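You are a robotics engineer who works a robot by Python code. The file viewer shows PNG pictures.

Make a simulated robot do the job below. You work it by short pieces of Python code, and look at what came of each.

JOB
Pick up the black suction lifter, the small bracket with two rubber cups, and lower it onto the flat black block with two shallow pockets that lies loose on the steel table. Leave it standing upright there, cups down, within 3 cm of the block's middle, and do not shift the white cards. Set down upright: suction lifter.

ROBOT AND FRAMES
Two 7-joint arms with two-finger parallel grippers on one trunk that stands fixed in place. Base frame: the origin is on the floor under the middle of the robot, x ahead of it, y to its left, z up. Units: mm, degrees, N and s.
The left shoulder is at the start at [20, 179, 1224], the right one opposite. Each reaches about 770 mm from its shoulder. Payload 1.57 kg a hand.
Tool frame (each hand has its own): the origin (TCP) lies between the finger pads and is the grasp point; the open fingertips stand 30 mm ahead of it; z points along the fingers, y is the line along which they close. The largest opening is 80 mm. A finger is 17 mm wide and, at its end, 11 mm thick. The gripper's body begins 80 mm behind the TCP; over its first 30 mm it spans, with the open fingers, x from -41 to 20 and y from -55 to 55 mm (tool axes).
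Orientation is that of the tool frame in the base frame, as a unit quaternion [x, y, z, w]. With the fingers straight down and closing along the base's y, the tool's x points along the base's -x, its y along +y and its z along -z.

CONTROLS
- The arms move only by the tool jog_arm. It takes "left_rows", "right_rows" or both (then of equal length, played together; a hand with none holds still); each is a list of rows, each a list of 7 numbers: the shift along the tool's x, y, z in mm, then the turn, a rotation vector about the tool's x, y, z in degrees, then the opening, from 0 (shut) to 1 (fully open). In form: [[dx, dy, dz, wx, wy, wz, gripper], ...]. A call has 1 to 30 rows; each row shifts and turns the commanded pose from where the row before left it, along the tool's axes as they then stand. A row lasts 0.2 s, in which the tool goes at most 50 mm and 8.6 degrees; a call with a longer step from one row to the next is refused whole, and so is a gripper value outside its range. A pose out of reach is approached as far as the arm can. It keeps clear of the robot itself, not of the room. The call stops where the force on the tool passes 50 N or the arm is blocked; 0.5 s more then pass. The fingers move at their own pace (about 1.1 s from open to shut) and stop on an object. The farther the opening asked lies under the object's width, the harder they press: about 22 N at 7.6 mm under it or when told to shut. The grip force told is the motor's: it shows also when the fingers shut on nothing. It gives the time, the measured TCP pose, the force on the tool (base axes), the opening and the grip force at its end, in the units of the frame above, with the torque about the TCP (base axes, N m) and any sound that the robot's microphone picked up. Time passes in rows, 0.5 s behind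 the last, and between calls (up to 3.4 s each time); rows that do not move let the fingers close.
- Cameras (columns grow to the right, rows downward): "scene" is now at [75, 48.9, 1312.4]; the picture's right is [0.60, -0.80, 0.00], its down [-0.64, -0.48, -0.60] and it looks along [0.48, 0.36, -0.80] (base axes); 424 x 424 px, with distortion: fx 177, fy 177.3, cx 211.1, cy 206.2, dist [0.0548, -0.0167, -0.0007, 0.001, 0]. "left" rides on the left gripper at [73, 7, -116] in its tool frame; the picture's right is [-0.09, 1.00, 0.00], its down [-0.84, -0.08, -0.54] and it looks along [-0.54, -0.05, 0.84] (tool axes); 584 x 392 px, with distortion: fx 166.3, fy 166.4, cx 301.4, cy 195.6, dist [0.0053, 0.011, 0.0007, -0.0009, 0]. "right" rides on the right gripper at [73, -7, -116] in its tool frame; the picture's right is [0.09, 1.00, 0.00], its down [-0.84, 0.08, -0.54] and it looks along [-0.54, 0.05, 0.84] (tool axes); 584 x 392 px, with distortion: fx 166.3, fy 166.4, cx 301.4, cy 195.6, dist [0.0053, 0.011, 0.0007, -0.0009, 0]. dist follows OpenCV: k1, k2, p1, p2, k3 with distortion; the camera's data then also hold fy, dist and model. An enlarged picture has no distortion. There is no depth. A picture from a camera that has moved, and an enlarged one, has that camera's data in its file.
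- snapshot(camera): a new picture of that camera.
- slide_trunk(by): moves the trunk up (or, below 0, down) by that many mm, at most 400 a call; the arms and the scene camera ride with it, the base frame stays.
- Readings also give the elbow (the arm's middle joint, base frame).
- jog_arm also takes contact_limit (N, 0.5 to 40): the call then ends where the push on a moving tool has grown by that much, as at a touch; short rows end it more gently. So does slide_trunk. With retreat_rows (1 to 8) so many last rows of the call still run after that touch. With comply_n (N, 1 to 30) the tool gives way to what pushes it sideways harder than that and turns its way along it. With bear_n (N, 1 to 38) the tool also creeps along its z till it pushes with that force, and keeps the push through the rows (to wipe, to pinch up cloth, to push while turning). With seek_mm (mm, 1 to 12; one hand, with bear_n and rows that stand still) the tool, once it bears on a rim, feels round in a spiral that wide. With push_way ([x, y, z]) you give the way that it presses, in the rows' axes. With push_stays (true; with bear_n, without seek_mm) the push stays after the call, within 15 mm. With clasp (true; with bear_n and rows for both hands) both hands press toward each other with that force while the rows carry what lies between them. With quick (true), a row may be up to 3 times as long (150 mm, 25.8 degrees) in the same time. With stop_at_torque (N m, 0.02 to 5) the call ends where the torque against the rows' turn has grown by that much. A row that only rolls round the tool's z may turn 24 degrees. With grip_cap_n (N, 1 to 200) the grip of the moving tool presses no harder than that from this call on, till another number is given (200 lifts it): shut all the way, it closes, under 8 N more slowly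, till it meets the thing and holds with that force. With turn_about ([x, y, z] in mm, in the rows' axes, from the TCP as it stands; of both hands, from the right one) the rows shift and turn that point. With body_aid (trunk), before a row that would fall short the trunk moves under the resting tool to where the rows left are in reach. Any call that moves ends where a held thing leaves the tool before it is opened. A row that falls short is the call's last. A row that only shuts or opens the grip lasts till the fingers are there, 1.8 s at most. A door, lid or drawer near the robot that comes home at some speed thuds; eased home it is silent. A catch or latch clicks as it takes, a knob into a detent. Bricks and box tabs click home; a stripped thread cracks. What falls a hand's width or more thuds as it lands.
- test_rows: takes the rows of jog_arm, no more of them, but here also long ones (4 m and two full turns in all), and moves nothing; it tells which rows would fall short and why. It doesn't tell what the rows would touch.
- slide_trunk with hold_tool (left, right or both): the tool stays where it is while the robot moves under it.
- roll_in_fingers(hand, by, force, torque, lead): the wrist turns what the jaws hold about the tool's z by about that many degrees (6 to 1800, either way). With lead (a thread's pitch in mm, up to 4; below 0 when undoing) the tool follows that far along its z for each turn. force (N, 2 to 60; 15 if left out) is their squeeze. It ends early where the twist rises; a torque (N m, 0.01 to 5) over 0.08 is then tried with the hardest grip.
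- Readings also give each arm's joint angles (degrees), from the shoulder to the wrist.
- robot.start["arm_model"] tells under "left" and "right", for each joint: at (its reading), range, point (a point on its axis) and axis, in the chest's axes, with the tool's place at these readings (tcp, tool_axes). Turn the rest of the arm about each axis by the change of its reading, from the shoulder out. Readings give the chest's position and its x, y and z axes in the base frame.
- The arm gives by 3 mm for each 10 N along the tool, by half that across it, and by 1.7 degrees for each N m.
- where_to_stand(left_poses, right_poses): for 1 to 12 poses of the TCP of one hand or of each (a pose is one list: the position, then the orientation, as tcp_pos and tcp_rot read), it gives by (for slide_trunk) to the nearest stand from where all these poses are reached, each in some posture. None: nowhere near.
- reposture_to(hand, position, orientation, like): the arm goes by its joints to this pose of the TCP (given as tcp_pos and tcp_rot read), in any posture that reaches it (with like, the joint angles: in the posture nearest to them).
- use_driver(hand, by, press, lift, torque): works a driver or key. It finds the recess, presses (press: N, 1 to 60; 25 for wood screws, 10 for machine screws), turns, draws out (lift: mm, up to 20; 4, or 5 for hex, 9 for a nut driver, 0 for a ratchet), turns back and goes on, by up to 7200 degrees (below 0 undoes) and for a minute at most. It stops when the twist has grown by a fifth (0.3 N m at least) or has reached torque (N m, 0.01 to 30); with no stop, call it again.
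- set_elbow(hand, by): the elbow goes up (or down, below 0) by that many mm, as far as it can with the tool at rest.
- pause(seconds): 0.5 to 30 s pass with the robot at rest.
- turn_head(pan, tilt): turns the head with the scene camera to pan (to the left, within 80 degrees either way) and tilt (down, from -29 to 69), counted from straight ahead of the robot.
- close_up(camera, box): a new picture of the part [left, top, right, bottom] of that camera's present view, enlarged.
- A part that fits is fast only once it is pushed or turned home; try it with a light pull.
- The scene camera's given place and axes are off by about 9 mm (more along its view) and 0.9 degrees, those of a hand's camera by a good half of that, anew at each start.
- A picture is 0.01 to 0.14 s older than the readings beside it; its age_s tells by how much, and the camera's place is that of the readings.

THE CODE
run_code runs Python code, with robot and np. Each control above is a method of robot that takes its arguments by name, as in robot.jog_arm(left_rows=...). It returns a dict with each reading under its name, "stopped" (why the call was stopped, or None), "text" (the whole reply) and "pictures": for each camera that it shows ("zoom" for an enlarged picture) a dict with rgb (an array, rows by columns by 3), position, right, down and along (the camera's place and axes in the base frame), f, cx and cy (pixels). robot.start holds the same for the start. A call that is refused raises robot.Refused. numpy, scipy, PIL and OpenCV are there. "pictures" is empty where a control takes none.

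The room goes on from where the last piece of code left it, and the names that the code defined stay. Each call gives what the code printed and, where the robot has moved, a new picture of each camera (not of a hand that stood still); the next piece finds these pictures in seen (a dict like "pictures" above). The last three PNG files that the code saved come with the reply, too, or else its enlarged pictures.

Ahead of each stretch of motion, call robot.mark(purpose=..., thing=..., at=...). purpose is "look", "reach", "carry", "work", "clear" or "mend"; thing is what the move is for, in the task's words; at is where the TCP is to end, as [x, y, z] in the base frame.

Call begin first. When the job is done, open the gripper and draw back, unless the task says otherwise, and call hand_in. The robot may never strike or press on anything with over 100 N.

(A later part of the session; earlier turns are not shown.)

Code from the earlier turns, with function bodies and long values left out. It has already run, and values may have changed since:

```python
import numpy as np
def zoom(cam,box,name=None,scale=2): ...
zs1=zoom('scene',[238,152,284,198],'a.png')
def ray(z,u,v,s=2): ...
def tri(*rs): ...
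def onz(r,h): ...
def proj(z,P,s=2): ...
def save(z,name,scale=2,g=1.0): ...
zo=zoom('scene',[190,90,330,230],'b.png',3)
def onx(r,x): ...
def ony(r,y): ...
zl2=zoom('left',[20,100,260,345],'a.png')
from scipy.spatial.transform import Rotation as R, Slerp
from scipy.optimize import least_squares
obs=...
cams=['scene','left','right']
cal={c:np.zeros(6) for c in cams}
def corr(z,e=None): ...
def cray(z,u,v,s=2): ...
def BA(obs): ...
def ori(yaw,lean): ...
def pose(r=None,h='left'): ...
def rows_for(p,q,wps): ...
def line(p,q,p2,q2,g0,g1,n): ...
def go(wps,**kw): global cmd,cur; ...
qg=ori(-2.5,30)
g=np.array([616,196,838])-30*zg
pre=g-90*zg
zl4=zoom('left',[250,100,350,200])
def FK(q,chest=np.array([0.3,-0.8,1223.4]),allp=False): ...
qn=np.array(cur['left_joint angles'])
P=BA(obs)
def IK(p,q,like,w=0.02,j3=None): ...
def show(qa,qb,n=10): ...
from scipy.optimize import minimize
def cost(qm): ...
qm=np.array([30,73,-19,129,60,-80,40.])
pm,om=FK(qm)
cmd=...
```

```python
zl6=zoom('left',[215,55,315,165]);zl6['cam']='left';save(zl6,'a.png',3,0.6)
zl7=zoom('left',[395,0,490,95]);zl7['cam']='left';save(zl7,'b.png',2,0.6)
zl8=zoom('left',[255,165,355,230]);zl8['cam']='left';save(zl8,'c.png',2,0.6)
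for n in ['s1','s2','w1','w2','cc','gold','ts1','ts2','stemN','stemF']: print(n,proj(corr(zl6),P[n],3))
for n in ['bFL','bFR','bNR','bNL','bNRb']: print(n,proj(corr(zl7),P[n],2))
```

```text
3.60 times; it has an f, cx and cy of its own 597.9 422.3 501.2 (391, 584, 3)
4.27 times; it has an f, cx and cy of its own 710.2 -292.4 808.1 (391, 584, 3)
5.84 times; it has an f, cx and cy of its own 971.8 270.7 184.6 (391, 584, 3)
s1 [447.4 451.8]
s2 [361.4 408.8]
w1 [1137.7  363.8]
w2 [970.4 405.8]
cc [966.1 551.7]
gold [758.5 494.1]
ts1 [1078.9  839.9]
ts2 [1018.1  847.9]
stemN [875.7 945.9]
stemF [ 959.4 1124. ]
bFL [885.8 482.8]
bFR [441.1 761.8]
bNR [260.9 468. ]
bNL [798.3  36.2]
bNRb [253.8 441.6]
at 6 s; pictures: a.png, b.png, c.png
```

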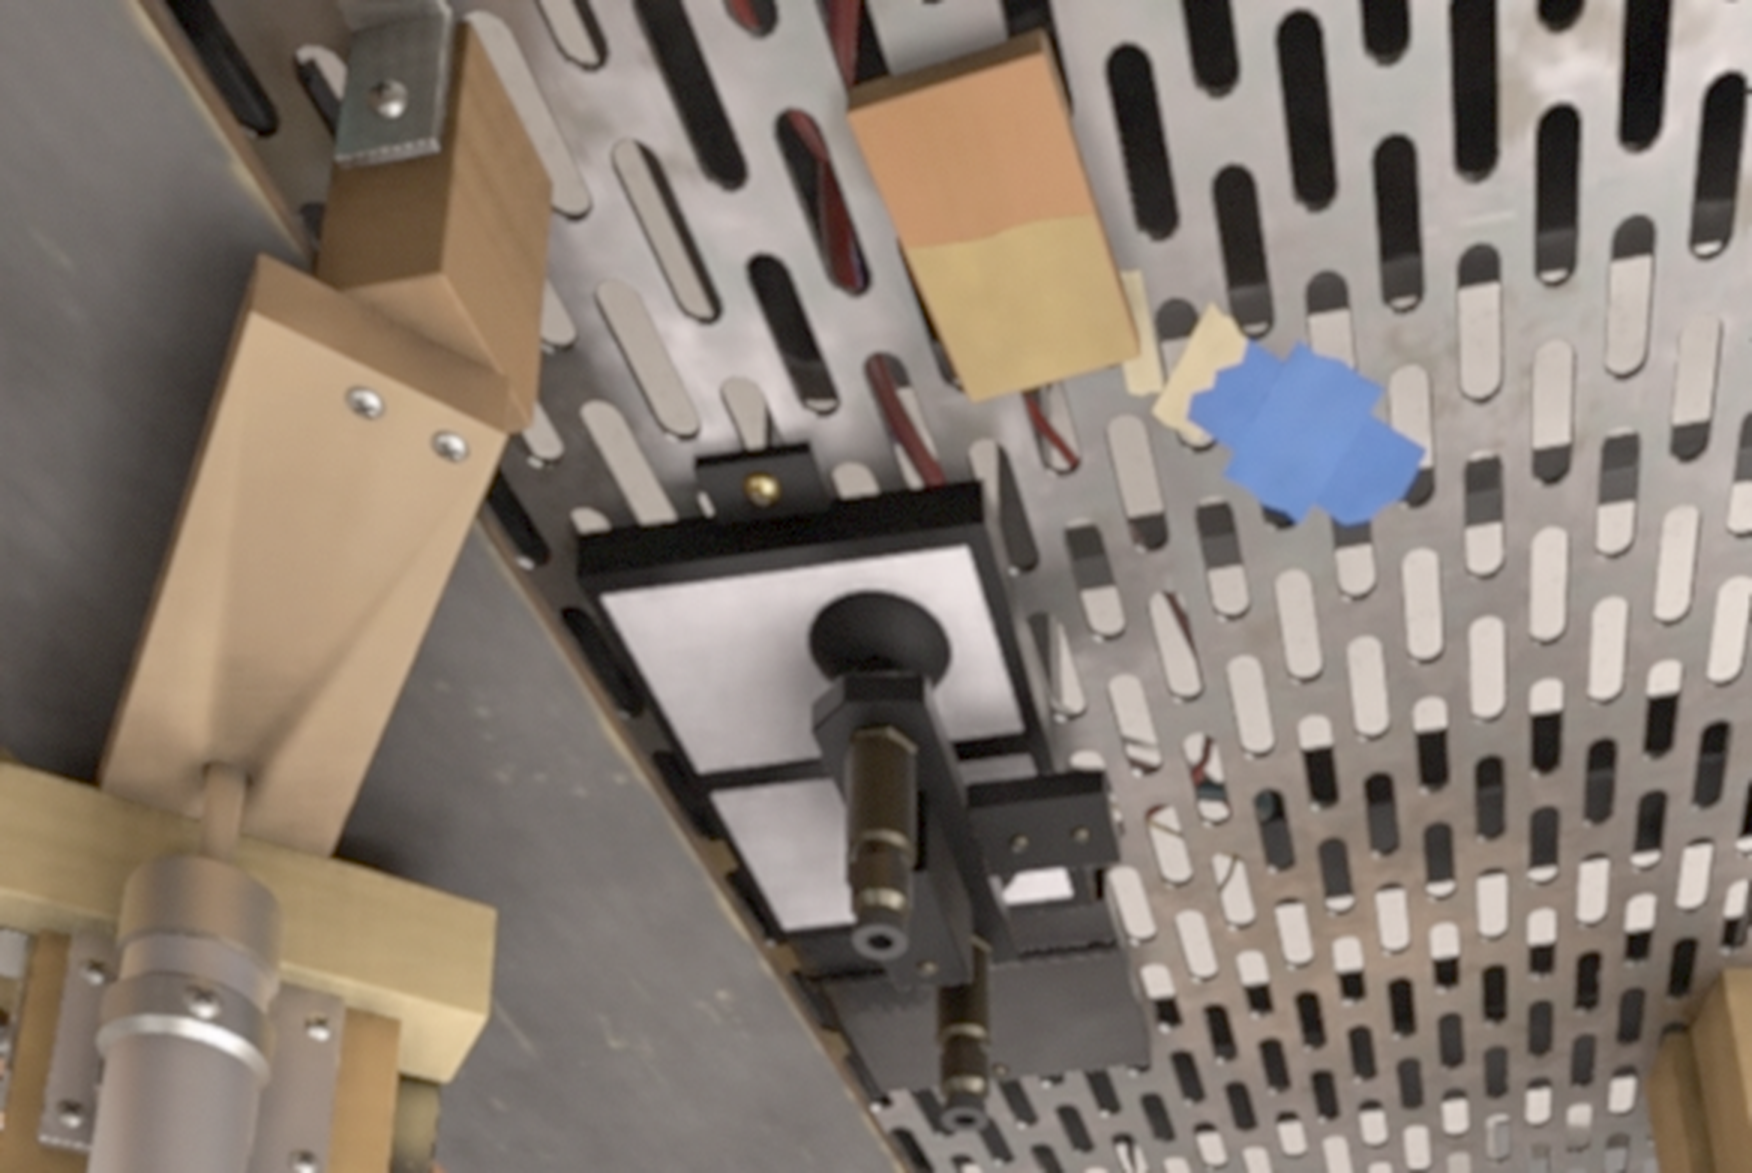

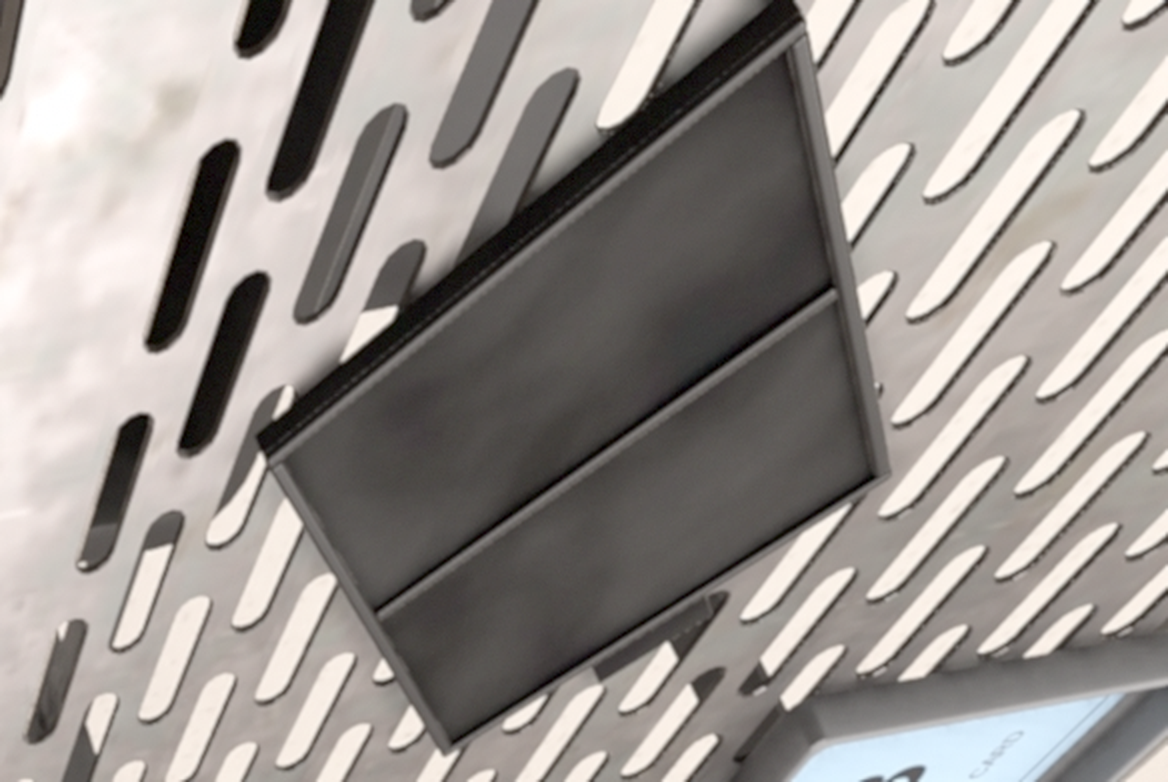

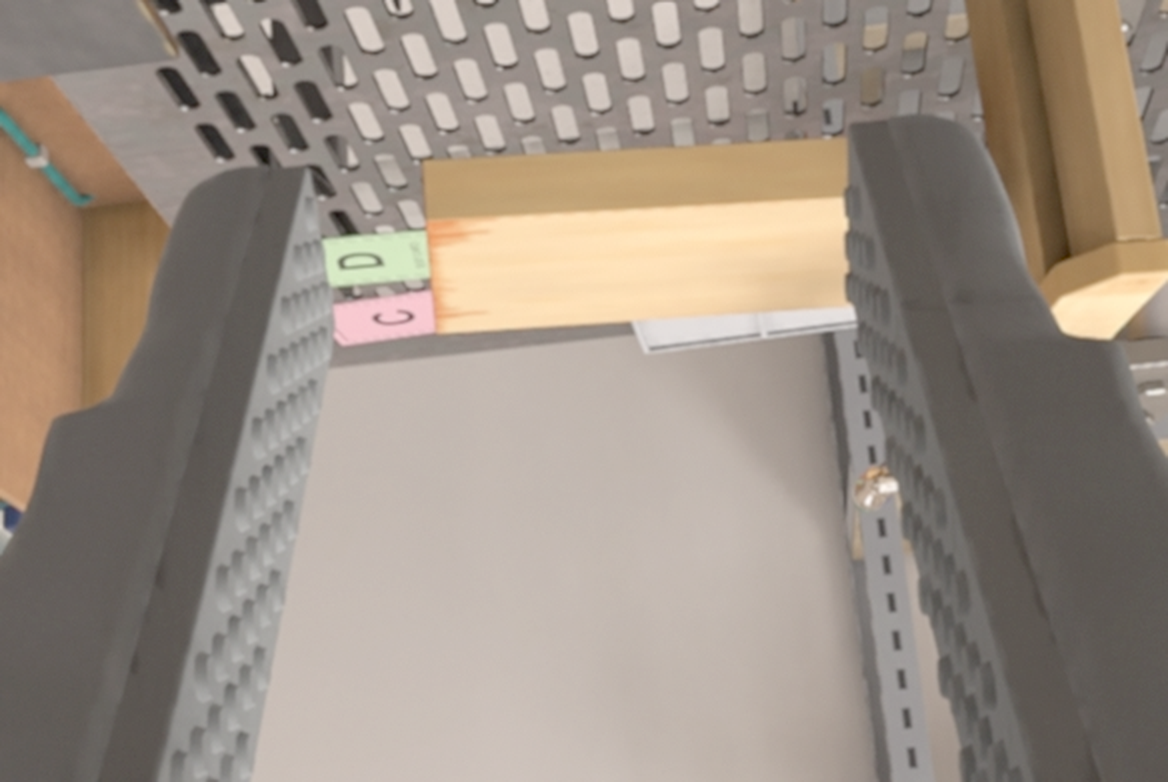

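```python
for n,p in dict(s1=(450,445),s2=(365,402),w1=(1137,357),w2=(973,401),cc=(967,545),gold=(761,488),ts1=(1080,834),ts2=(1020,843),stemN=(880,940),stemF=(963,1118),bsc2=(927,967)).items(): obs[n].append((zl6,*p,3))
for n,p in dict(bFL=(889,475),bFR=(445,754),bNR=(268,461),bNL=(804,30),bNRb=(257,436)).items(): obs[n].append((zl7,*p,2))
def vkey(z): return (z['cam'],)+tuple(np.round(z['position']/5).astype(int))
tips=[(zl8,310,167,2,-22.6),(zl8,849,123,2,22.6),(zl2,868,258,2,-40),(zl2,1135,238,2,40)]
# nominal camera in tool frame
pT,qT=pose()
camT=dict(position=np.array([73,7,-116.]),right=qT.inv().apply(zl8['right']),down=qT.inv().apply(zl8['down']),along=qT.inv().apply(zl8['along']),cam='left')
print(qT.inv().apply(zl8['position']-pT))
VE={}
def BA2(obs):
    names=list(obs)
    X0=np.array([tri(*[cray(*o) for o in obs[n]])[0] for n in names])
    sig={'scene':np.array([4,4,8,.55,.55,.55]),'left':np.array([2.5,2.5,4.5,.3,.3,.3]),'right':np.array([2.5,2.5,4.5,.35,.35,.35])}
    views=[]
    def vi(z):
        if z['cam']!='left':return None
        for i,p in enumerate(views):
            if np.linalg.norm(p-z['position'])<3:return i
        views.append(z['position']);return len(views)-1
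    O=[(k,z,u,v,s,vi(z)) for k,n in enumerate(names) for z,u,v,s in obs[n]]
    nv=len(views);sv=np.array([.6,.6,.6,.12,.12,.12]);o=20+6*nv
    def res(p):
        E={c:p[6*i:6*i+6] for i,c in enumerate(cams)};V=p[20:o].reshape(-1,6);X=p[o:].reshape(-1,3)
        out=[E[c]/sig[c] for c in cams]+[(V/sv).ravel(),[(p[18]-5)/2,(p[19]-30)/1]]
        C={}
        for k,z,u,v,s,i in O:
            if id(z) not in C:C[id(z)]=corr(z,E[z['cam']]+(0 if i is None else V[i]))
            out.append((proj(C[id(z)],X[k],s)-[u,v])/s/z['f']/0.0015)
        for z,u,v,s,y in tips:
            zz=corr({**z,**camT},E['left'])
            out.append((proj(zz,[p[18],y,p[19]],s)-[u,v])/s/z['f']/0.003)
        return np.concatenate(out)
    s=least_squares(res,np.r_[np.zeros(18),5,30,np.zeros(6*nv),X0.ravel()],loss='soft_l1',f_scale=2)
    for i,c in enumerate(cams): cal[c]=s.x[6*i:6*i+6];print(c,np.round(cal[c],2).tolist())
    print('tip',s.x[18:20]);print(np.round(s.x[20:o].reshape(-1,6),2).tolist())
    P={}
    for n,x in zip(names,s.x[o:].reshape(-1,3)):
        P[n]=x;print(n,x,tri(*[cray(*o_) for o_ in obs[n]])[1])
    return P
P=BA2(obs)
print('shelf',tri(cray(zo,802,438,3),cray(zl8,429,220)))
print('yellow block corner',tri(cray(zl4,139,777,3),cray(zl6,495,910,3)),tri(cray(zl4,100,975,3),cray(zl6,489,1015,3)))
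# platform edge
p1,d1=cray(zs1,427,733);_,d2=cray(zs1,847,186);n1=np.cross(d1,d2)
for uv in [(480,520),(880,1130)]:
    p,d=cray(zl6,*uv,3);print('edge',p+d*((p1-p)@n1)/(d@n1))
```

```text
[  73.5    8.1 -116.3]
scene [3.51, -0.41, -9.59, 0.7, 0.35, 0.6]
left [-2.07, -4.45, -4.55, -0.16, -0.41, -0.23]
right [0.86, 4.95, 2.27, -0.36, 0.2, -0.05]
tip [ 6.4 29.2]
[[-0.08, -0.19, -0.3, 0.04, -0.02, 0.02], [0.02, 0.44, -0.08, -0.09, -0.04, 0.01], [0.01, -0.38, -0.0, 0.02, 0.0, -0.05]]
bFL [540.  612.8 804.9] [0.2, 0.1, 0.2]
bFR [597.  551.6 804.5] [0.4, 0.3, 0.1]
bNR [512.8 473.5 803.3] [0.2, 0.3, 0.4]
bNL [455.9 535.2 805.1] [0.1, 0.5, 0.4]
bNRb [512.1 472.8 796.5] [0.3, 0.1, 0.4]
bNLb [454.9 535.9 795.6] [0.1, 0.1]
s1 [475.3 166.2 864.8] [0.3, 0.1, 1.2, 0.4, 0.8]
s2 [466.3 158.  864.8] [0.3, 0.3, 0.9, 0.5, 0.8]
blue [557.8 294.9 796.4] [0.7, 0.4, 1.1]
w1 [529.5 265.7 803.2] [0.6, 0.6, 1.0, 0.6, 0.7]
w2 [532.2 232.9 802.9] [0.3, 0.3, 0.7, 0.4, 0.9]
cc [559.7 223.6 807.9] [0.4, 1.2, 0.5, 0.5]
ts1 [616.8 232.6 835.2] [0.4, 0.9, 0.5, 0.6]
ts2 [615.9 218.7 835.8] [0.4, 1.1, 0.5, 0.7]
ms1 [371.8 232.7 800.7] [0.3, 0.5, 0.2]
ms2 [238.1 239.  800.9] [0.4, 0.4]
mc [309.  269.3 803.8] [0.5, 0.5, 0.3]
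mFR [363.8 188.  842.5] [0.9, 1.0, 0.8]
mNL [241.2 286.3 827.9] [0.6, 0.6]
mNR [243.3 189.2 841.1] [0.0, 0.0]
stemN [579.2 198.  885.2] [0.3, 0.2, 0.3]
stemF [647.7 194.7 885.8] [0.1, 0.2, 0.2]
bsc2 [626.5 192.8 857.7] [0.4, 0.3, 0.3]
b1 [594.  185.7 856.7] [0.1, 0.1]
b2 [632.2 183.2 857.4] [0.0, 0.0]
b3 [634.3 201.3 857.1] [0.3, 0.3]
tab1 [601.9 240.1 837.3] [0.2, 0.2]
tab2 [628.  239.9 834.8] [0.4, 0.4]
pl1 [571.  210.6 834.8] [0.4, 0.4]
pl2 [566.9 194.8 835.4] [0.3, 0.3]
pl3 [573.5 185.4 834.7] [0.2, 0.2]
gold [544.  185.9 801.4] [0.4, 0.1, 0.3]
shelf (array([771.7, 218.9, 901.4]), [0.3, 0.3])
yellow block corner (array([555.2, 129.5, 884.7]), [0.1, 0.1]) (array([562.7, 125. , 902.8]), [0.4, 0.4])
edge [505.4 152.5 845.2]
edge [713.7 151.5 844.6]
at 6 s; pictures: none, as the robot has not moved
```

```python
def bez(ctrl,q,q2,g0,g1,n,qend=1.0,qstart=0.0):
    from math import comb
    C=np.array(ctrl,float);m=len(C)-1;T=np.linspace(0,1,400)
    B=np.array([[comb(m,k)*t**k*(1-t)**(m-k) for k in range(m+1)] for t in T])@C
    S=np.r_[0,np.cumsum(np.linalg.norm(np.diff(B,axis=0),axis=1))];S/=S[-1]
    sl=Slerp([0,1],R.concatenate([q,q2]));out=[]
    for s in (1-np.cos(np.pi*np.arange(1,n+1)/n))/2:
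        u=float(np.clip((s-qstart)/(qend-qstart),0,1))
        out.append((np.array([np.interp(s,S,B[:,i]) for i in range(3)]),sl(u),g0+(g1-g0)*u))
    return out
def safe_go(wps,**kw):
    t=robot.test_rows(left_rows=rows_for(*cmd,wps))['text'];print(t)
    if 'every row is in reach' not in t: raise RuntimeError('not in reach')
    return go(wps,**kw)
qg=ori(-3,30);zg=qg.as_matrix()[:,2]
g=np.array([618,193.3,841])-30*zg
pre=g-45*zg
w=bez([cmd[0],pre-110*zg,pre],cmd[1],qg,.55,.48,11,qend=.8)
for a in w:print(a[0],a[0]+30*a[1].as_matrix()[:,2])
robot.mark(purpose='reach',thing='suction lifter',at=[float(x) for x in g])
r=safe_go(w);print(pre,qg.as_quat().round(3).tolist())
zl9=zoom('left',[245,110,355,240]);zl9['cam']='left';save(zl9,'a.png',3,0.55)
zs5=zoom('scene',[228,140,292,204]);zs5['cam']='scene';save(zs5,'b.png',3,0.55)
```

```text
[ 423.2  284.7 1070.9] [ 441.7  284.1 1047.3]
[ 433.4  276.2 1063.7] [ 451.7  275.6 1039.9]
[ 449.5  263.3 1051.8] [ 467.4  262.8 1027.7]
[ 470.1  247.9 1035.3] [ 487.4  247.2 1010.8]
[ 493.2  231.8 1014.8] [509.9 231.2 989.9]
[516.9 217.5 991.2] [532.9 216.8 965.9]
[538.7 206.6 966.4] [554.1 205.9 940.6]
[556.8 199.8 942.7] [571.8 199.  916.7]
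[570.  196.5 923.2] [585.  195.7 897.2]
[577.9 195.4 910.4] [592.9 194.7 884.4]
[580.6 195.3 906. ] [595.5 194.5 880. ]
every row is in reach
time: 9.1
left_tcp_pos: [582.8, 196.4, 905.3]
left_tcp_rot: [0.024, 0.965, -0.004, 0.26]
left_contact_force: [-0.6, 0.3, 0.4]
left_ft_torque: [0.04, 0.03, 0.0]
left_gripper_width: 38.9
left_finger_force: 0.1
left_joint angles: [47.8, 29.6, -43.3, 75.8, 36.6, -71.8, 25.5]
left_elbow: [226.7, 303.7, 1063.3]
right_tcp_pos: [399.9, 12.8, 1067.9]
right_tcp_rot: [0.0, 1.0, 0.0, 0.001]
right_contact_force: [0.4, 0.4, -1.0]
right_ft_torque: [-0.03, 0.0, -0.01]
right_gripper_width: 80.0
right_finger_force: 0.1
right_joint angles: [84.6, 15.5, -72.5, 92.2, 85.2, -106.2, 75.2]
right_elbow: [304.8, -230.7, 1203.7]
left joints allow a turn about the tool's z of: [220.0, -190.0]
trunk travel left (down, up): [-277.0, 293.0]
chest position: [0.3, -0.8, 1223.5]
chest axes: [[1.0, 0.0, 0.0], [0.0, 1.0, 0.0], [0.0, 0.0, 1.0]]
head pan, tilt: [37.0, 53.4]
[580.6 195.3 906. ] [0.025, 0.966, -0.007, 0.259]
3.02 times; it has an f, cx and cy of its own 501.8 296.0 257.6 (391, 584, 3)
6.69 times; it has an f, cx and cy of its own 1184.6 -111.6 438.2 (424, 424, 3)
at 9 s; pictures: scene, left, a.png, b.png
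```

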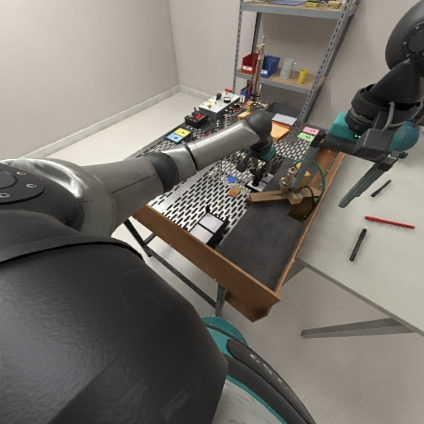

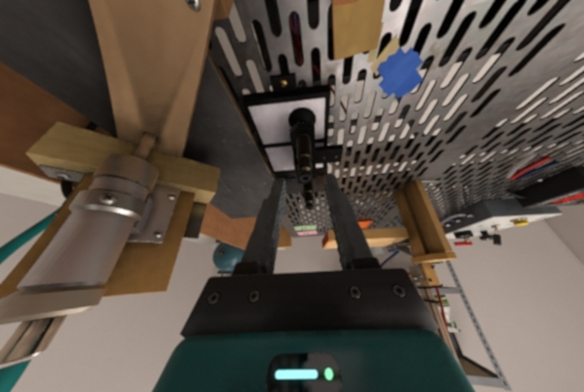

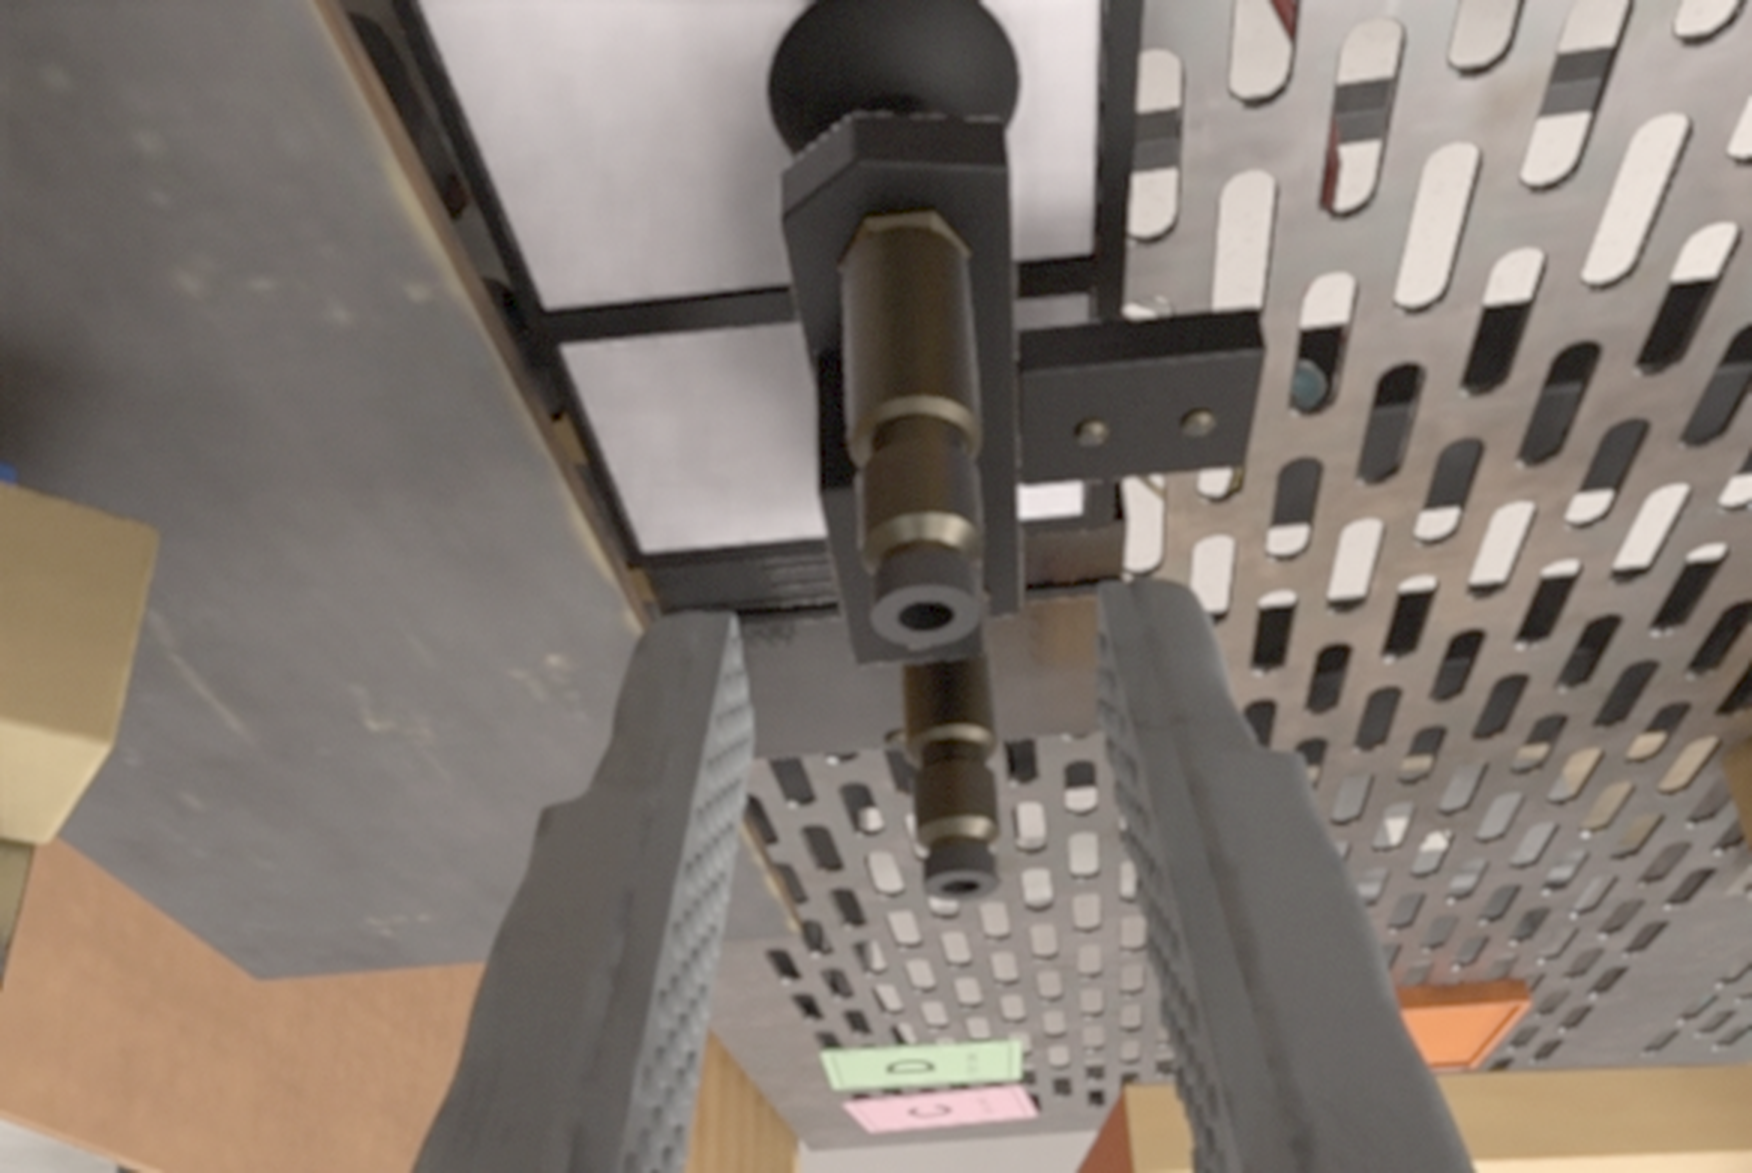

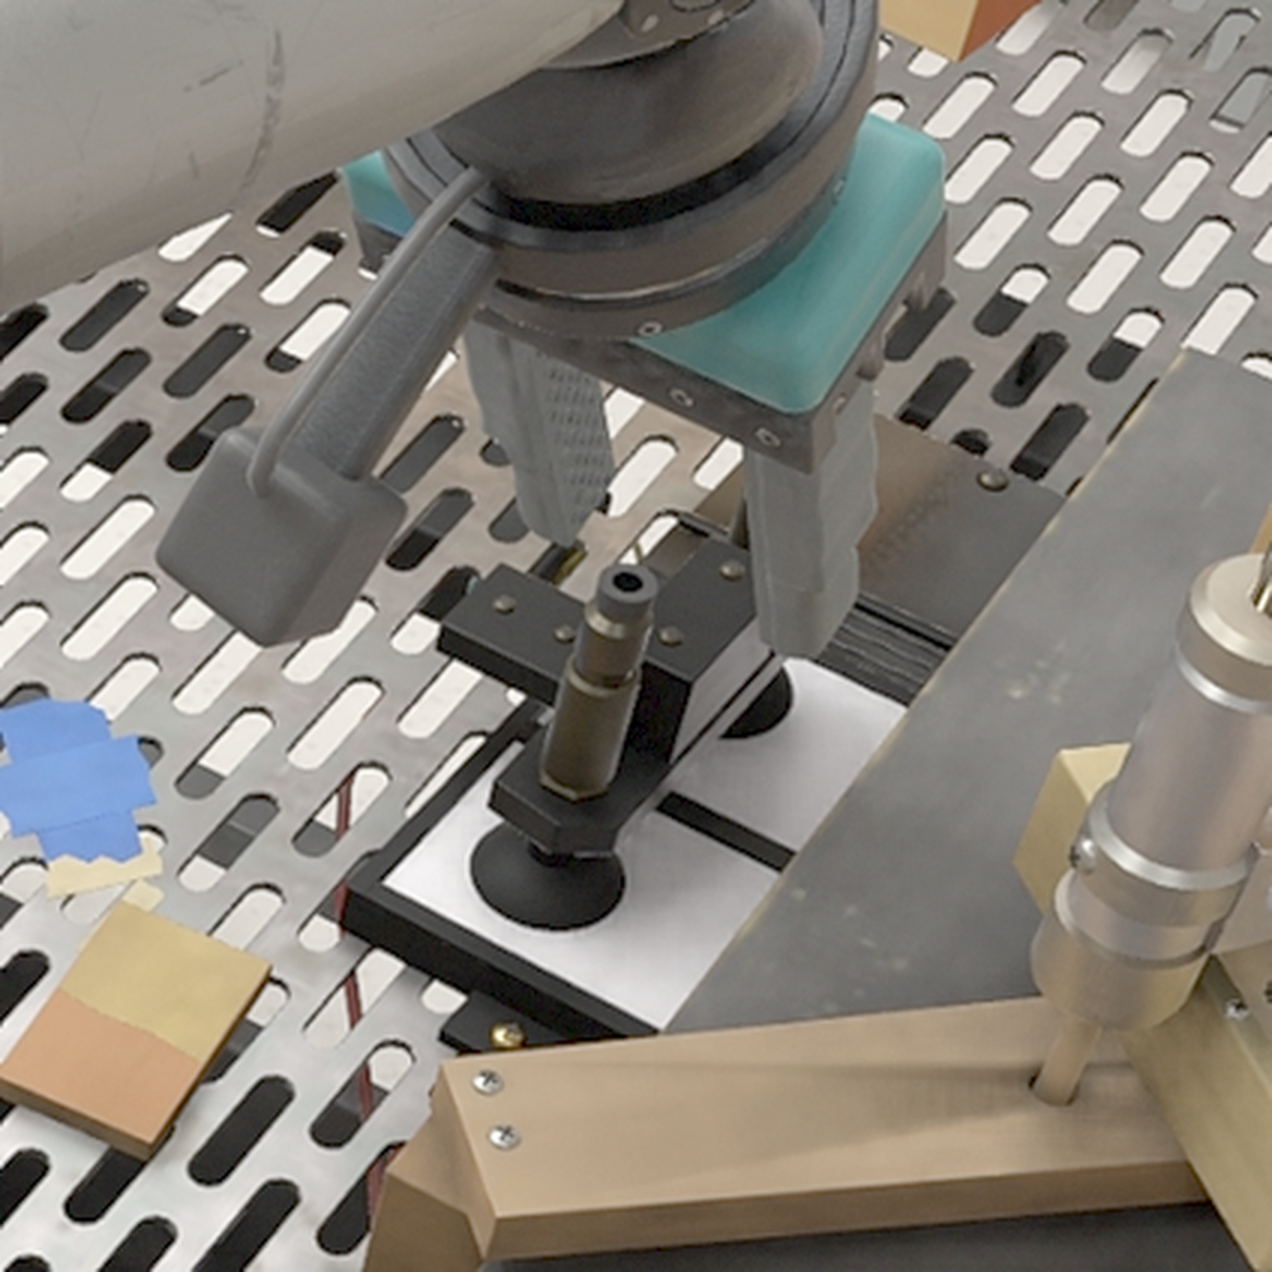

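```python
for n,p in dict(ts1=(1198,423),ts2=(1092,434),stemN=(927,615),stemF=(961,885),b1=(820,490),b2=(857,663),b3=(984,656),pl1=(1007,166),pl2=(855,160),pl3=(784,217)).items(): obs[n].append((zl9,*p,3))
P=BA2(obs)
pT,qT=pose()
for y,uv in ((-19.45,(737,613)),(19.45,(1098,583))):
    X=pT+qT.apply([6.4,y,29.2]);print(X,proj(corr(zl9),X,3),uv,proj(corr(zs5),X,3))
print(tri(cray(zl9,1098,583,3),cray(zs5,566,546,3)),tri(cray(zl9,737,613,3),cray(zs5,768,646,3)))
```

```text
scene [3.9, -0.29, -8.32, 0.74, 0.24, 0.54]
left [-2.43, -4.47, -4.81, -0.14, -0.3, -0.2]
right [1.62, 4.79, 2.82, -0.35, 0.3, -0.1]
tip [ 6.5 29.1]
[[0.01, -0.24, -0.27, 0.05, 0.01, 0.03], [0.02, 0.48, -0.1, -0.1, -0.04, -0.02], [0.5, -0.59, -0.19, 0.03, 0.09, -0.05], [-0.66, 0.18, 0.17, -0.02, -0.11, 0.02]]
bFL [538.6 613.1 805.7] [0.4, 0.1, 0.3]
bFR [595.5 552.  805.3] [0.4, 0.3, 0.2]
bNR [511.6 473.8 804.1] [0.1, 0.3, 0.4]
bNL [454.7 535.3 805.9] [0.2, 0.4, 0.5]
bNRb [510.9 473.1 797.3] [0.4, 0.1, 0.5]
bNLb [453.8 536.  796.5] [0.1, 0.1]
s1 [474.7 167.1 865.2] [0.5, 0.2, 1.4, 0.9, 0.8]
s2 [465.7 159.  865.2] [0.5, 0.2, 1.3, 1.0, 0.8]
blue [556.7 295.7 797.2] [0.7, 0.4, 1.1]
w1 [528.5 266.5 803.9] [0.3, 0.8, 1.2, 0.7, 0.8]
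w2 [531.3 233.8 803.6] [0.4, 0.4, 0.8, 0.6, 0.9]
cc [558.5 224.7 808.7] [0.6, 1.3, 0.5, 0.6]
ts1 [615.2 233.8 836.2] [0.2, 1.1, 1.3, 0.8, 1.1]
ts2 [614.4 219.8 836.6] [0.2, 1.3, 1.3, 0.9, 1.1]
ms1 [371.4 233.4 801.4] [0.4, 0.6, 0.3]
ms2 [238.  239.6 801.5] [0.4, 0.4]
mc [308.6 269.8 804.4] [0.5, 0.6, 0.3]
mFR [363.4 188.7 843. ] [0.9, 1.1, 0.9]
mNL [241.  286.7 828.4] [0.6, 0.6]
mNR [243.2 189.8 841.5] [0.1, 0.1]
stemN [577.9 199.2 885.8] [0.3, 1.0, 0.4, 1.2]
stemF [646.5 196.  886. ] [0.2, 1.2, 0.3, 1.4]
bsc2 [625.3 194.  858.3] [0.4, 0.7, 0.5]
b1 [592.4 186.7 857.7] [0.0, 0.9, 0.9]
b2 [631.4 184.7 857.6] [0.1, 1.3, 1.3]
b3 [632.7 202.5 857.9] [0.3, 1.0, 1.1]
tab1 [600.5 241.1 838.1] [0.3, 0.3]
tab2 [626.6 240.9 835.4] [0.4, 0.4]
pl1 [569.6 211.6 835.6] [0.4, 1.1, 1.0]
pl2 [565.5 195.8 836.2] [0.2, 1.0, 0.9]
pl3 [572.5 186.6 835.3] [0.1, 1.0, 1.0]
gold [543.1 187.1 802.1] [0.6, 0.5, 0.3]
[591.  176.7 876.7] [723.5 634.3] (737, 613) [760.  630.4]
[592.9 215.5 876.9] [1078.5  606.3] (1098, 583) [575.1 541.1]
(array([596.6, 218.2, 871.8]), [0.0, 0.0]) (array([598.3, 176.3, 868.6]), [0.6, 0.6])
at 9 s; pictures: none, as the robot has not moved
```

```python
s=robot.snapshot(camera='left');print(s['text'],list(s.keys()))
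p0,q0=pose(robot.start);c0_=robot.start['pictures']['left']
print(q0.inv().apply(c0_['position']-p0),[np.round(q0.inv().apply(c0_[k]),4).tolist() for k in ('right','down','along')])
print([np.round(camT[k],4).tolist() for k in ('right','down','along')])
pr,qr=pose(robot.start,'right');cr=robot.start['pictures']['right']
print(qr.inv().apply(cr['position']-pr),[np.round(qr.inv().apply(cr[k]),4).tolist() for k in ('right','down','along')])
camT=dict(position=q0.inv().apply(c0_['position']-p0),cam='left',**{k:q0.inv().apply(c0_[k]) for k in ('right','down','along')})
def tcp_from(z):
    M=np.column_stack([z[k] for k in ('right','down','along')])@np.column_stack([camT[k] for k in ('right','down','along')]).T
    q=R.from_matrix(M);return z['position']-q.apply(camT['position']),q
for z in (zl9,s['pictures']['left'],seen['left']):
    a,b=tcp_from(z);print(a,b.as_quat().round(4).tolist())
```

```text
taken ['stopped', 'text', 'taken', 'pictures']
[  73.9    8.5 -115.5] [[-0.0926, 0.9957, 0.0], [-0.8365, -0.0778, -0.5423], [-0.54, -0.0502, 0.8402]]
[[-0.0914, 0.9958, 0.0011], [-0.8365, -0.0761, -0.5426], [-0.5401, -0.0506, 0.84]]
[  73.    -7.9 -116.5] [[0.0937, 0.9956, -0.0002], [-0.8378, 0.0788, -0.5402], [-0.5379, 0.0508, 0.8416]]
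[581.6 196.6 905.3] [0.0247, 0.9654, -0.0057, 0.2597]
[581.6 196.6 905.3] [0.0247, 0.9654, -0.0057, 0.2597]
[581.6 196.6 905.3] [0.0247, 0.9654, -0.0057, 0.2597]
at 9 s; pictures: none, as the robot has not moved
```

```python
pc,dl=cray(zl9,737,613,3);_,dr=cray(zl9,1098,583,3)
pT,qT=tcp_from(zl9);yT=qT.apply([0,1,0])
A=np.column_stack([dr,-dl]);t=np.linalg.lstsq(A,38.9*yT,rcond=None)[0]
tr,tl=pc+t[0]*dr,pc+t[1]*dl;print('tips',tl,tr,'mid in tool',qT.inv().apply((tl+tr)/2-pT))
for n,uv in dict(b1=(820,490),b2=(857,663),b3=(984,656),stemN=(927,615),stemF=(961,885),ts2=(1092,434)).items():
    p,d=cray(zl9,*uv,3);X=p+d*((P[n]-p)@d);print(n,X,qT.inv().apply(X-pT))
```

```text
tips [587.9 178.9 876.2] [589.8 217.7 876.2] mid in tool [ 8.4  2.  28.8]
b1 [592.4 187.6 857.5] [14.2 -8.5 47. ]
b2 [631.5 185.9 857.4] [-19.5  -8.2  66.7]
b3 [632.7 203.5 857.8] [-20.    9.4  66.6]
stemN [577.9 200.2 885.6] [13.2  3.4 15.1]
stemF [646.5 197.2 885.8] [-46.3   3.9  49.5]
ts2 [614.2 220.9 836.5] [ 7.4 25.8 75.3]
at 9 s; pictures: none, as the robot has not moved
```

```python
g=cmd[0]+qg.apply([-0.5,-1.3,43])
robot.mark(purpose='reach',thing='suction lifter',at=[float(x) for x in g])
w=[(cmd[0]+(g-cmd[0])*t,qg,.48) for t in np.linspace(0,1,9)[1:]]
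r=safe_go(w,contact_limit=3)
if not r['stopped']:
    r=go([(g,qg,0.0)])
zl10=zoom('left',[235,120,365,260]);zl10['cam']='left';save(zl10,'a.png',3,0.55)
zs6=zoom('scene',[228,140,292,204]);zs6['cam']='scene';save(zs6,'b.png',3,0.55)
```

```text
every row is in reach
time: 11.3
left_tcp_pos: [602.0, 193.5, 870.6]
left_tcp_rot: [0.025, 0.965, -0.005, 0.261]
left_contact_force: [-0.1, 0.4, 1.0]
left_ft_torque: [-0.02, 0.02, -0.01]
left_gripper_width: 38.9
left_finger_force: 0.0
left_joint angles: [49.0, 24.4, -44.3, 62.9, 35.5, -64.0, 21.5]
left_elbow: [242.4, 281.5, 1060.9]
right_tcp_pos: [399.8, 12.8, 1067.9]
right_tcp_rot: [0.0, 1.0, 0.0, 0.001]
right_contact_force: [0.3, 0.5, -0.5]
right_ft_torque: [0.04, 0.03, -0.02]
right_gripper_width: 80.0
right_finger_force: 0.1
right_joint angles: [84.6, 15.5, -72.5, 92.3, 85.2, -106.2, 75.2]
right_elbow: [304.8, -230.7, 1203.7]
left joints allow a turn about the tool's z of: [210.0, -200.0]
trunk travel left (down, up): [-277.0, 293.0]
chest position: [0.3, -0.8, 1223.5]
chest axes: [[1.0, 0.0, 0.0], [0.0, 1.0, 0.0], [0.0, 0.0, 1.0]]
head pan, tilt: [37.0, 53.4]
time: 12.1
left_tcp_pos: [602.1, 193.7, 870.6]
left_tcp_rot: [0.025, 0.966, -0.008, 0.257]
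left_contact_force: [-0.4, 0.8, -0.3]
left_mean force: [-0.02, 0.07, -0.08]
left_ft_torque: [0.02, 0.01, 0.0]
left_gripper_width: 17.6
left_finger_force: 22.2
left_joint angles: [49.2, 24.3, -44.2, 62.4, 36.0, -64.2, 21.1]
left_elbow: [243.4, 280.0, 1059.2]
right_tcp_pos: [399.9, 12.7, 1067.8]
right_tcp_rot: [0.0, 1.0, 0.0, 0.001]
right_contact_force: [-0.7, 1.4, 0.4]
right_mean force: [-0.05, 0.16, 0.13]
right_ft_torque: [0.01, 0.0, -0.01]
right_gripper_width: 80.0
right_finger_force: 0.0
right_joint angles: [84.6, 15.5, -72.5, 92.2, 85.2, -106.2, 75.2]
right_elbow: [304.8, -230.7, 1203.7]
left joints allow a turn about the tool's z of: [210.0, -200.0]
trunk travel left (down, up): [-277.0, 293.0]
chest position: [0.3, -0.8, 1223.5]
chest axes: [[1.0, 0.0, 0.0], [0.0, 1.0, 0.0], [0.0, 0.0, 1.0]]
head pan, tilt: [37.0, 53.4]
2.80 times; it has an f, cx and cy of its own 466.0 295.7 211.4 (391, 584, 3)
6.69 times; it has an f, cx and cy of its own 1184.6 -111.6 438.2 (424, 424, 3)
at 12 s; pictures: scene, left, a.png, b.png
```

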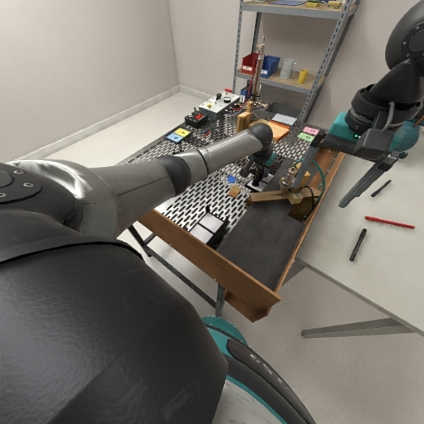

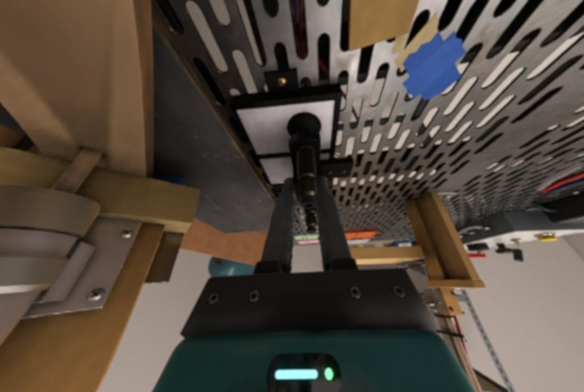

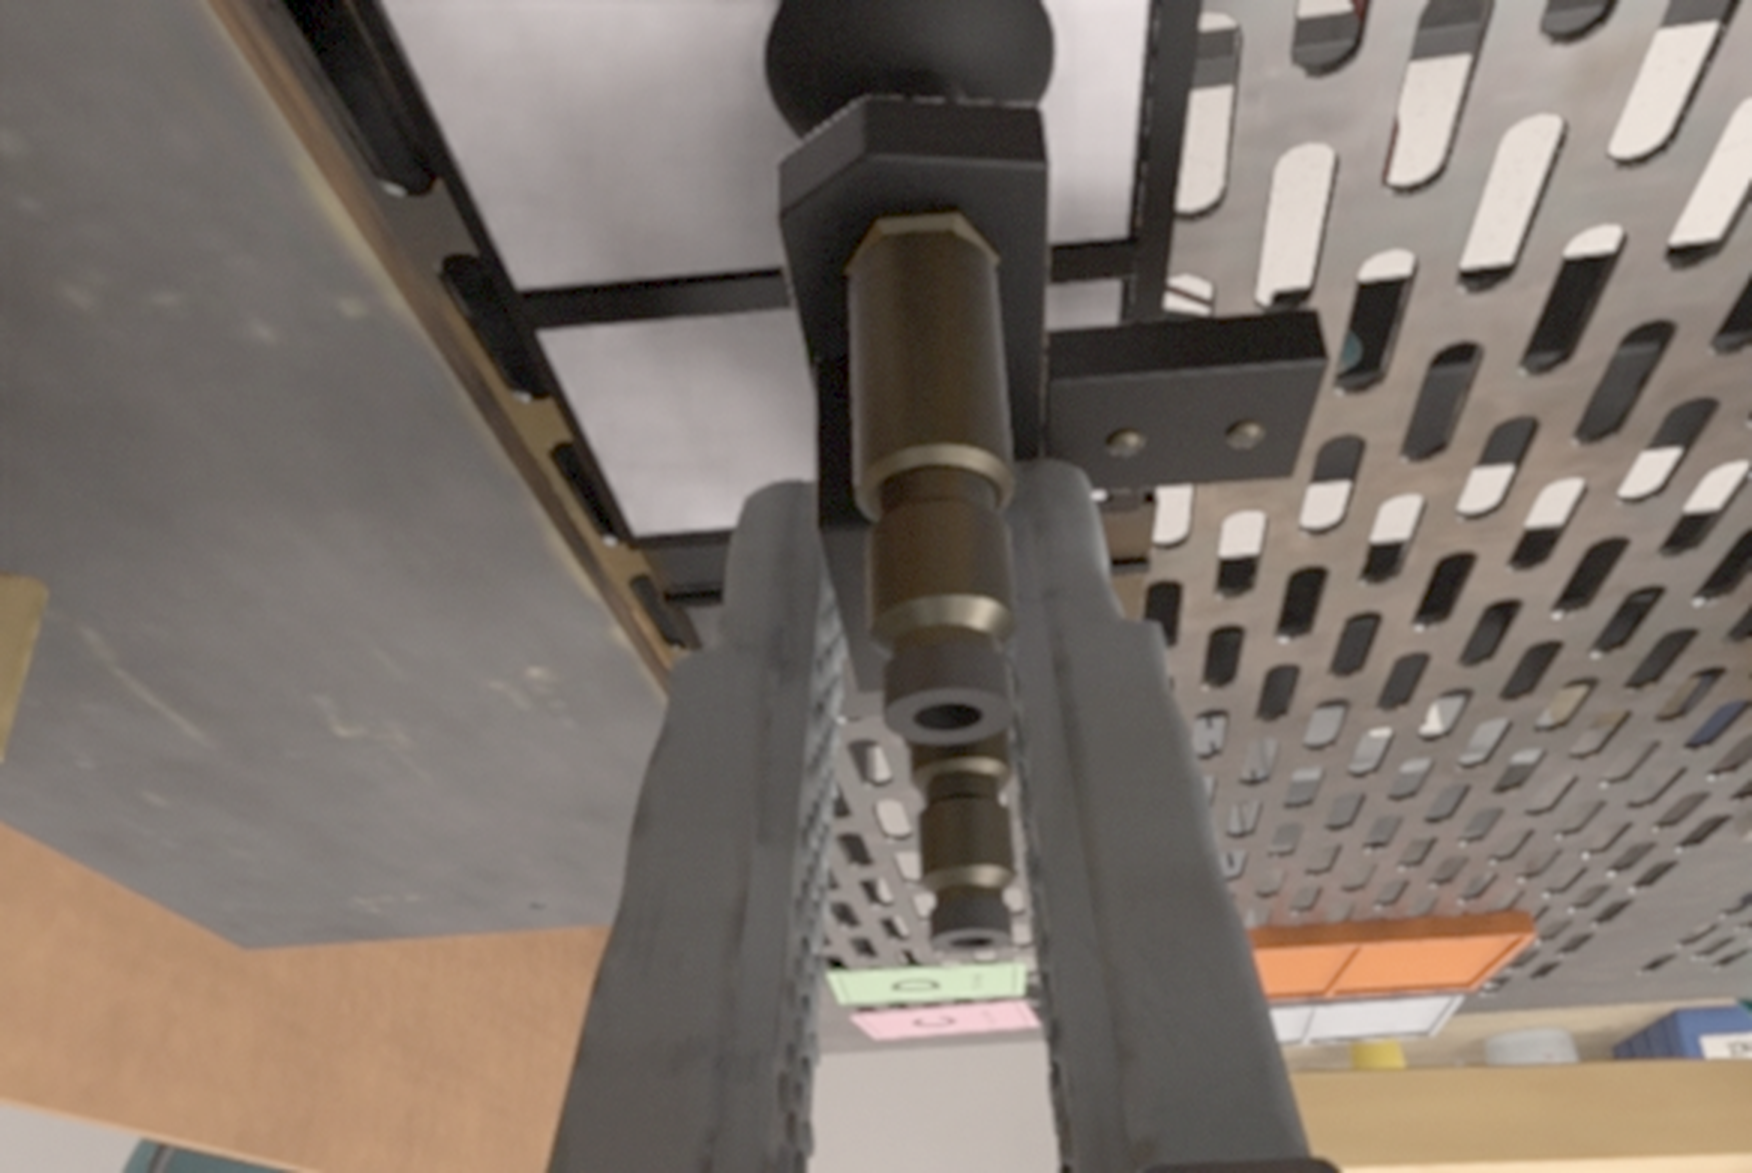

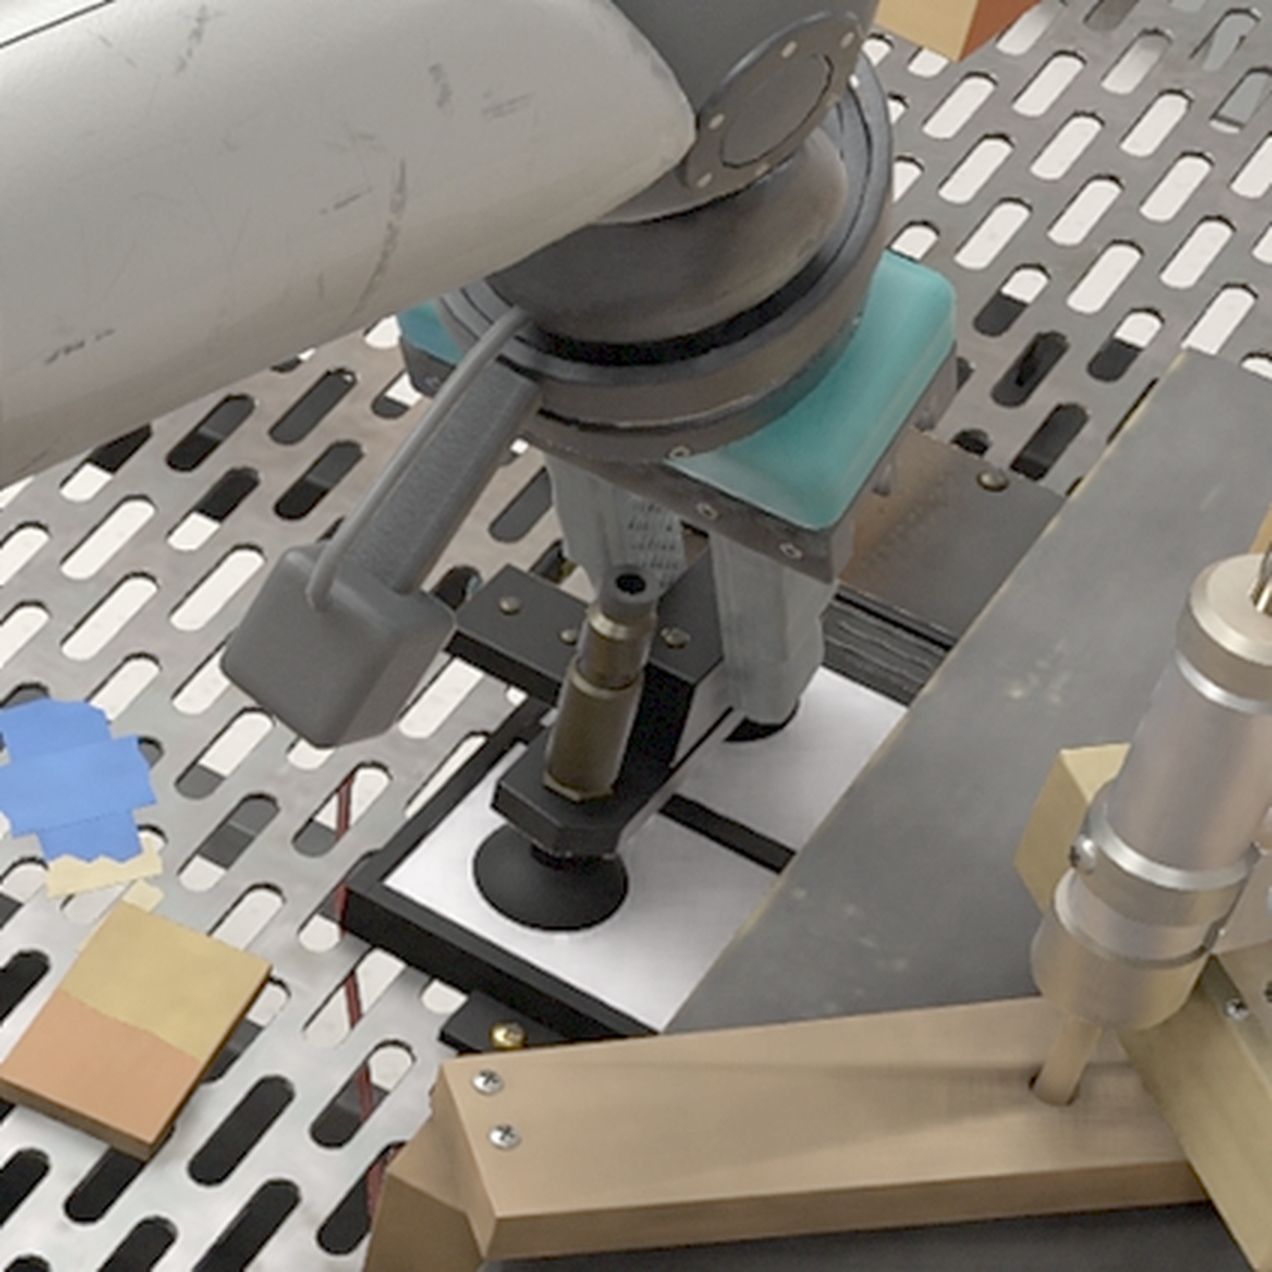

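```python
gT,gq=pose();gcmd=cmd[0].copy()
foot=np.array([612.4,197.0,808.7]);off=qg.inv().apply(foot-gT)
bc=np.mean([P[k] for k in ('bFL','bFR','bNR','bNL')],axis=0);ax=P['bFL']+P['bFR']-P['bNR']-P['bNL'];yaw=np.degrees(np.arctan2(ax[1],ax[0]))
qp=ori(yaw,30);pl=np.array([bc[0],bc[1],bc[2]-2])-qp.apply(off);print(bc,yaw,pl,gcmd)
robot.mark(purpose='carry',thing='suction lifter',at=[float(x) for x in pl])
r=safe_go(line(*cmd,cmd[0]+[0,0,35],qg,0,0,5))
zl11=zoom('left',[235,120,365,260]);zl11['cam']='left';save(zl11,'a.png',2,0.55)
zs7=zoom('scene',[228,140,292,204]);zs7['cam']='scene';save(zs7,'b.png',3,0.55)
zl12=zoom('left',[215,55,375,175]);zl12['cam']='left';save(zl12,'c.png',2,0.7)
```

```text
[525.1 543.6 805.3] 42.89022811600891 [520.3 533.9 865.2] [602.4 192.8 869. ]
every row is in reach
time: 13.5
left_tcp_pos: [601.7, 193.8, 903.8]
left_tcp_rot: [0.025, 0.966, -0.009, 0.257]
left_contact_force: [0.0, -0.4, -1.0]
left_ft_torque: [-0.01, 0.0, -0.01]
left_gripper_width: 17.6
left_finger_force: 21.9
left_joint angles: [51.1, 25.8, -43.1, 67.1, 37.0, -69.6, 21.9]
left_elbow: [244.8, 288.5, 1068.8]
right_tcp_pos: [399.9, 12.8, 1067.8]
right_tcp_rot: [0.0, 1.0, 0.0, 0.001]
right_contact_force: [-0.1, -0.3, 1.2]
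right_ft_torque: [0.02, 0.02, 0.02]
right_gripper_width: 80.0
right_finger_force: 0.0
right_joint angles: [84.6, 15.5, -72.5, 92.2, 85.2, -106.2, 75.2]
right_elbow: [304.8, -230.7, 1203.7]
left joints allow a turn about the tool's z of: [210.0, -200.0]
trunk travel left (down, up): [-277.0, 293.0]
chest position: [0.4, -0.8, 1223.5]
chest axes: [[1.0, 0.0, -0.0001], [0.0, 1.0, 0.0], [0.0001, 0.0, 1.0]]
head pan, tilt: [37.0, 53.4]
2.80 times; it has an f, cx and cy of its own 466.0 295.7 211.4 (391, 584, 3)
6.69 times; it has an f, cx and cy of its own 1184.6 -111.6 438.2 (424, 424, 3)
3.29 times; it has an f, cx and cy of its own 547.7 312.4 459.2 (391, 584, 3)
at 14 s; pictures: scene, left, a.png, b.png, c.png
```

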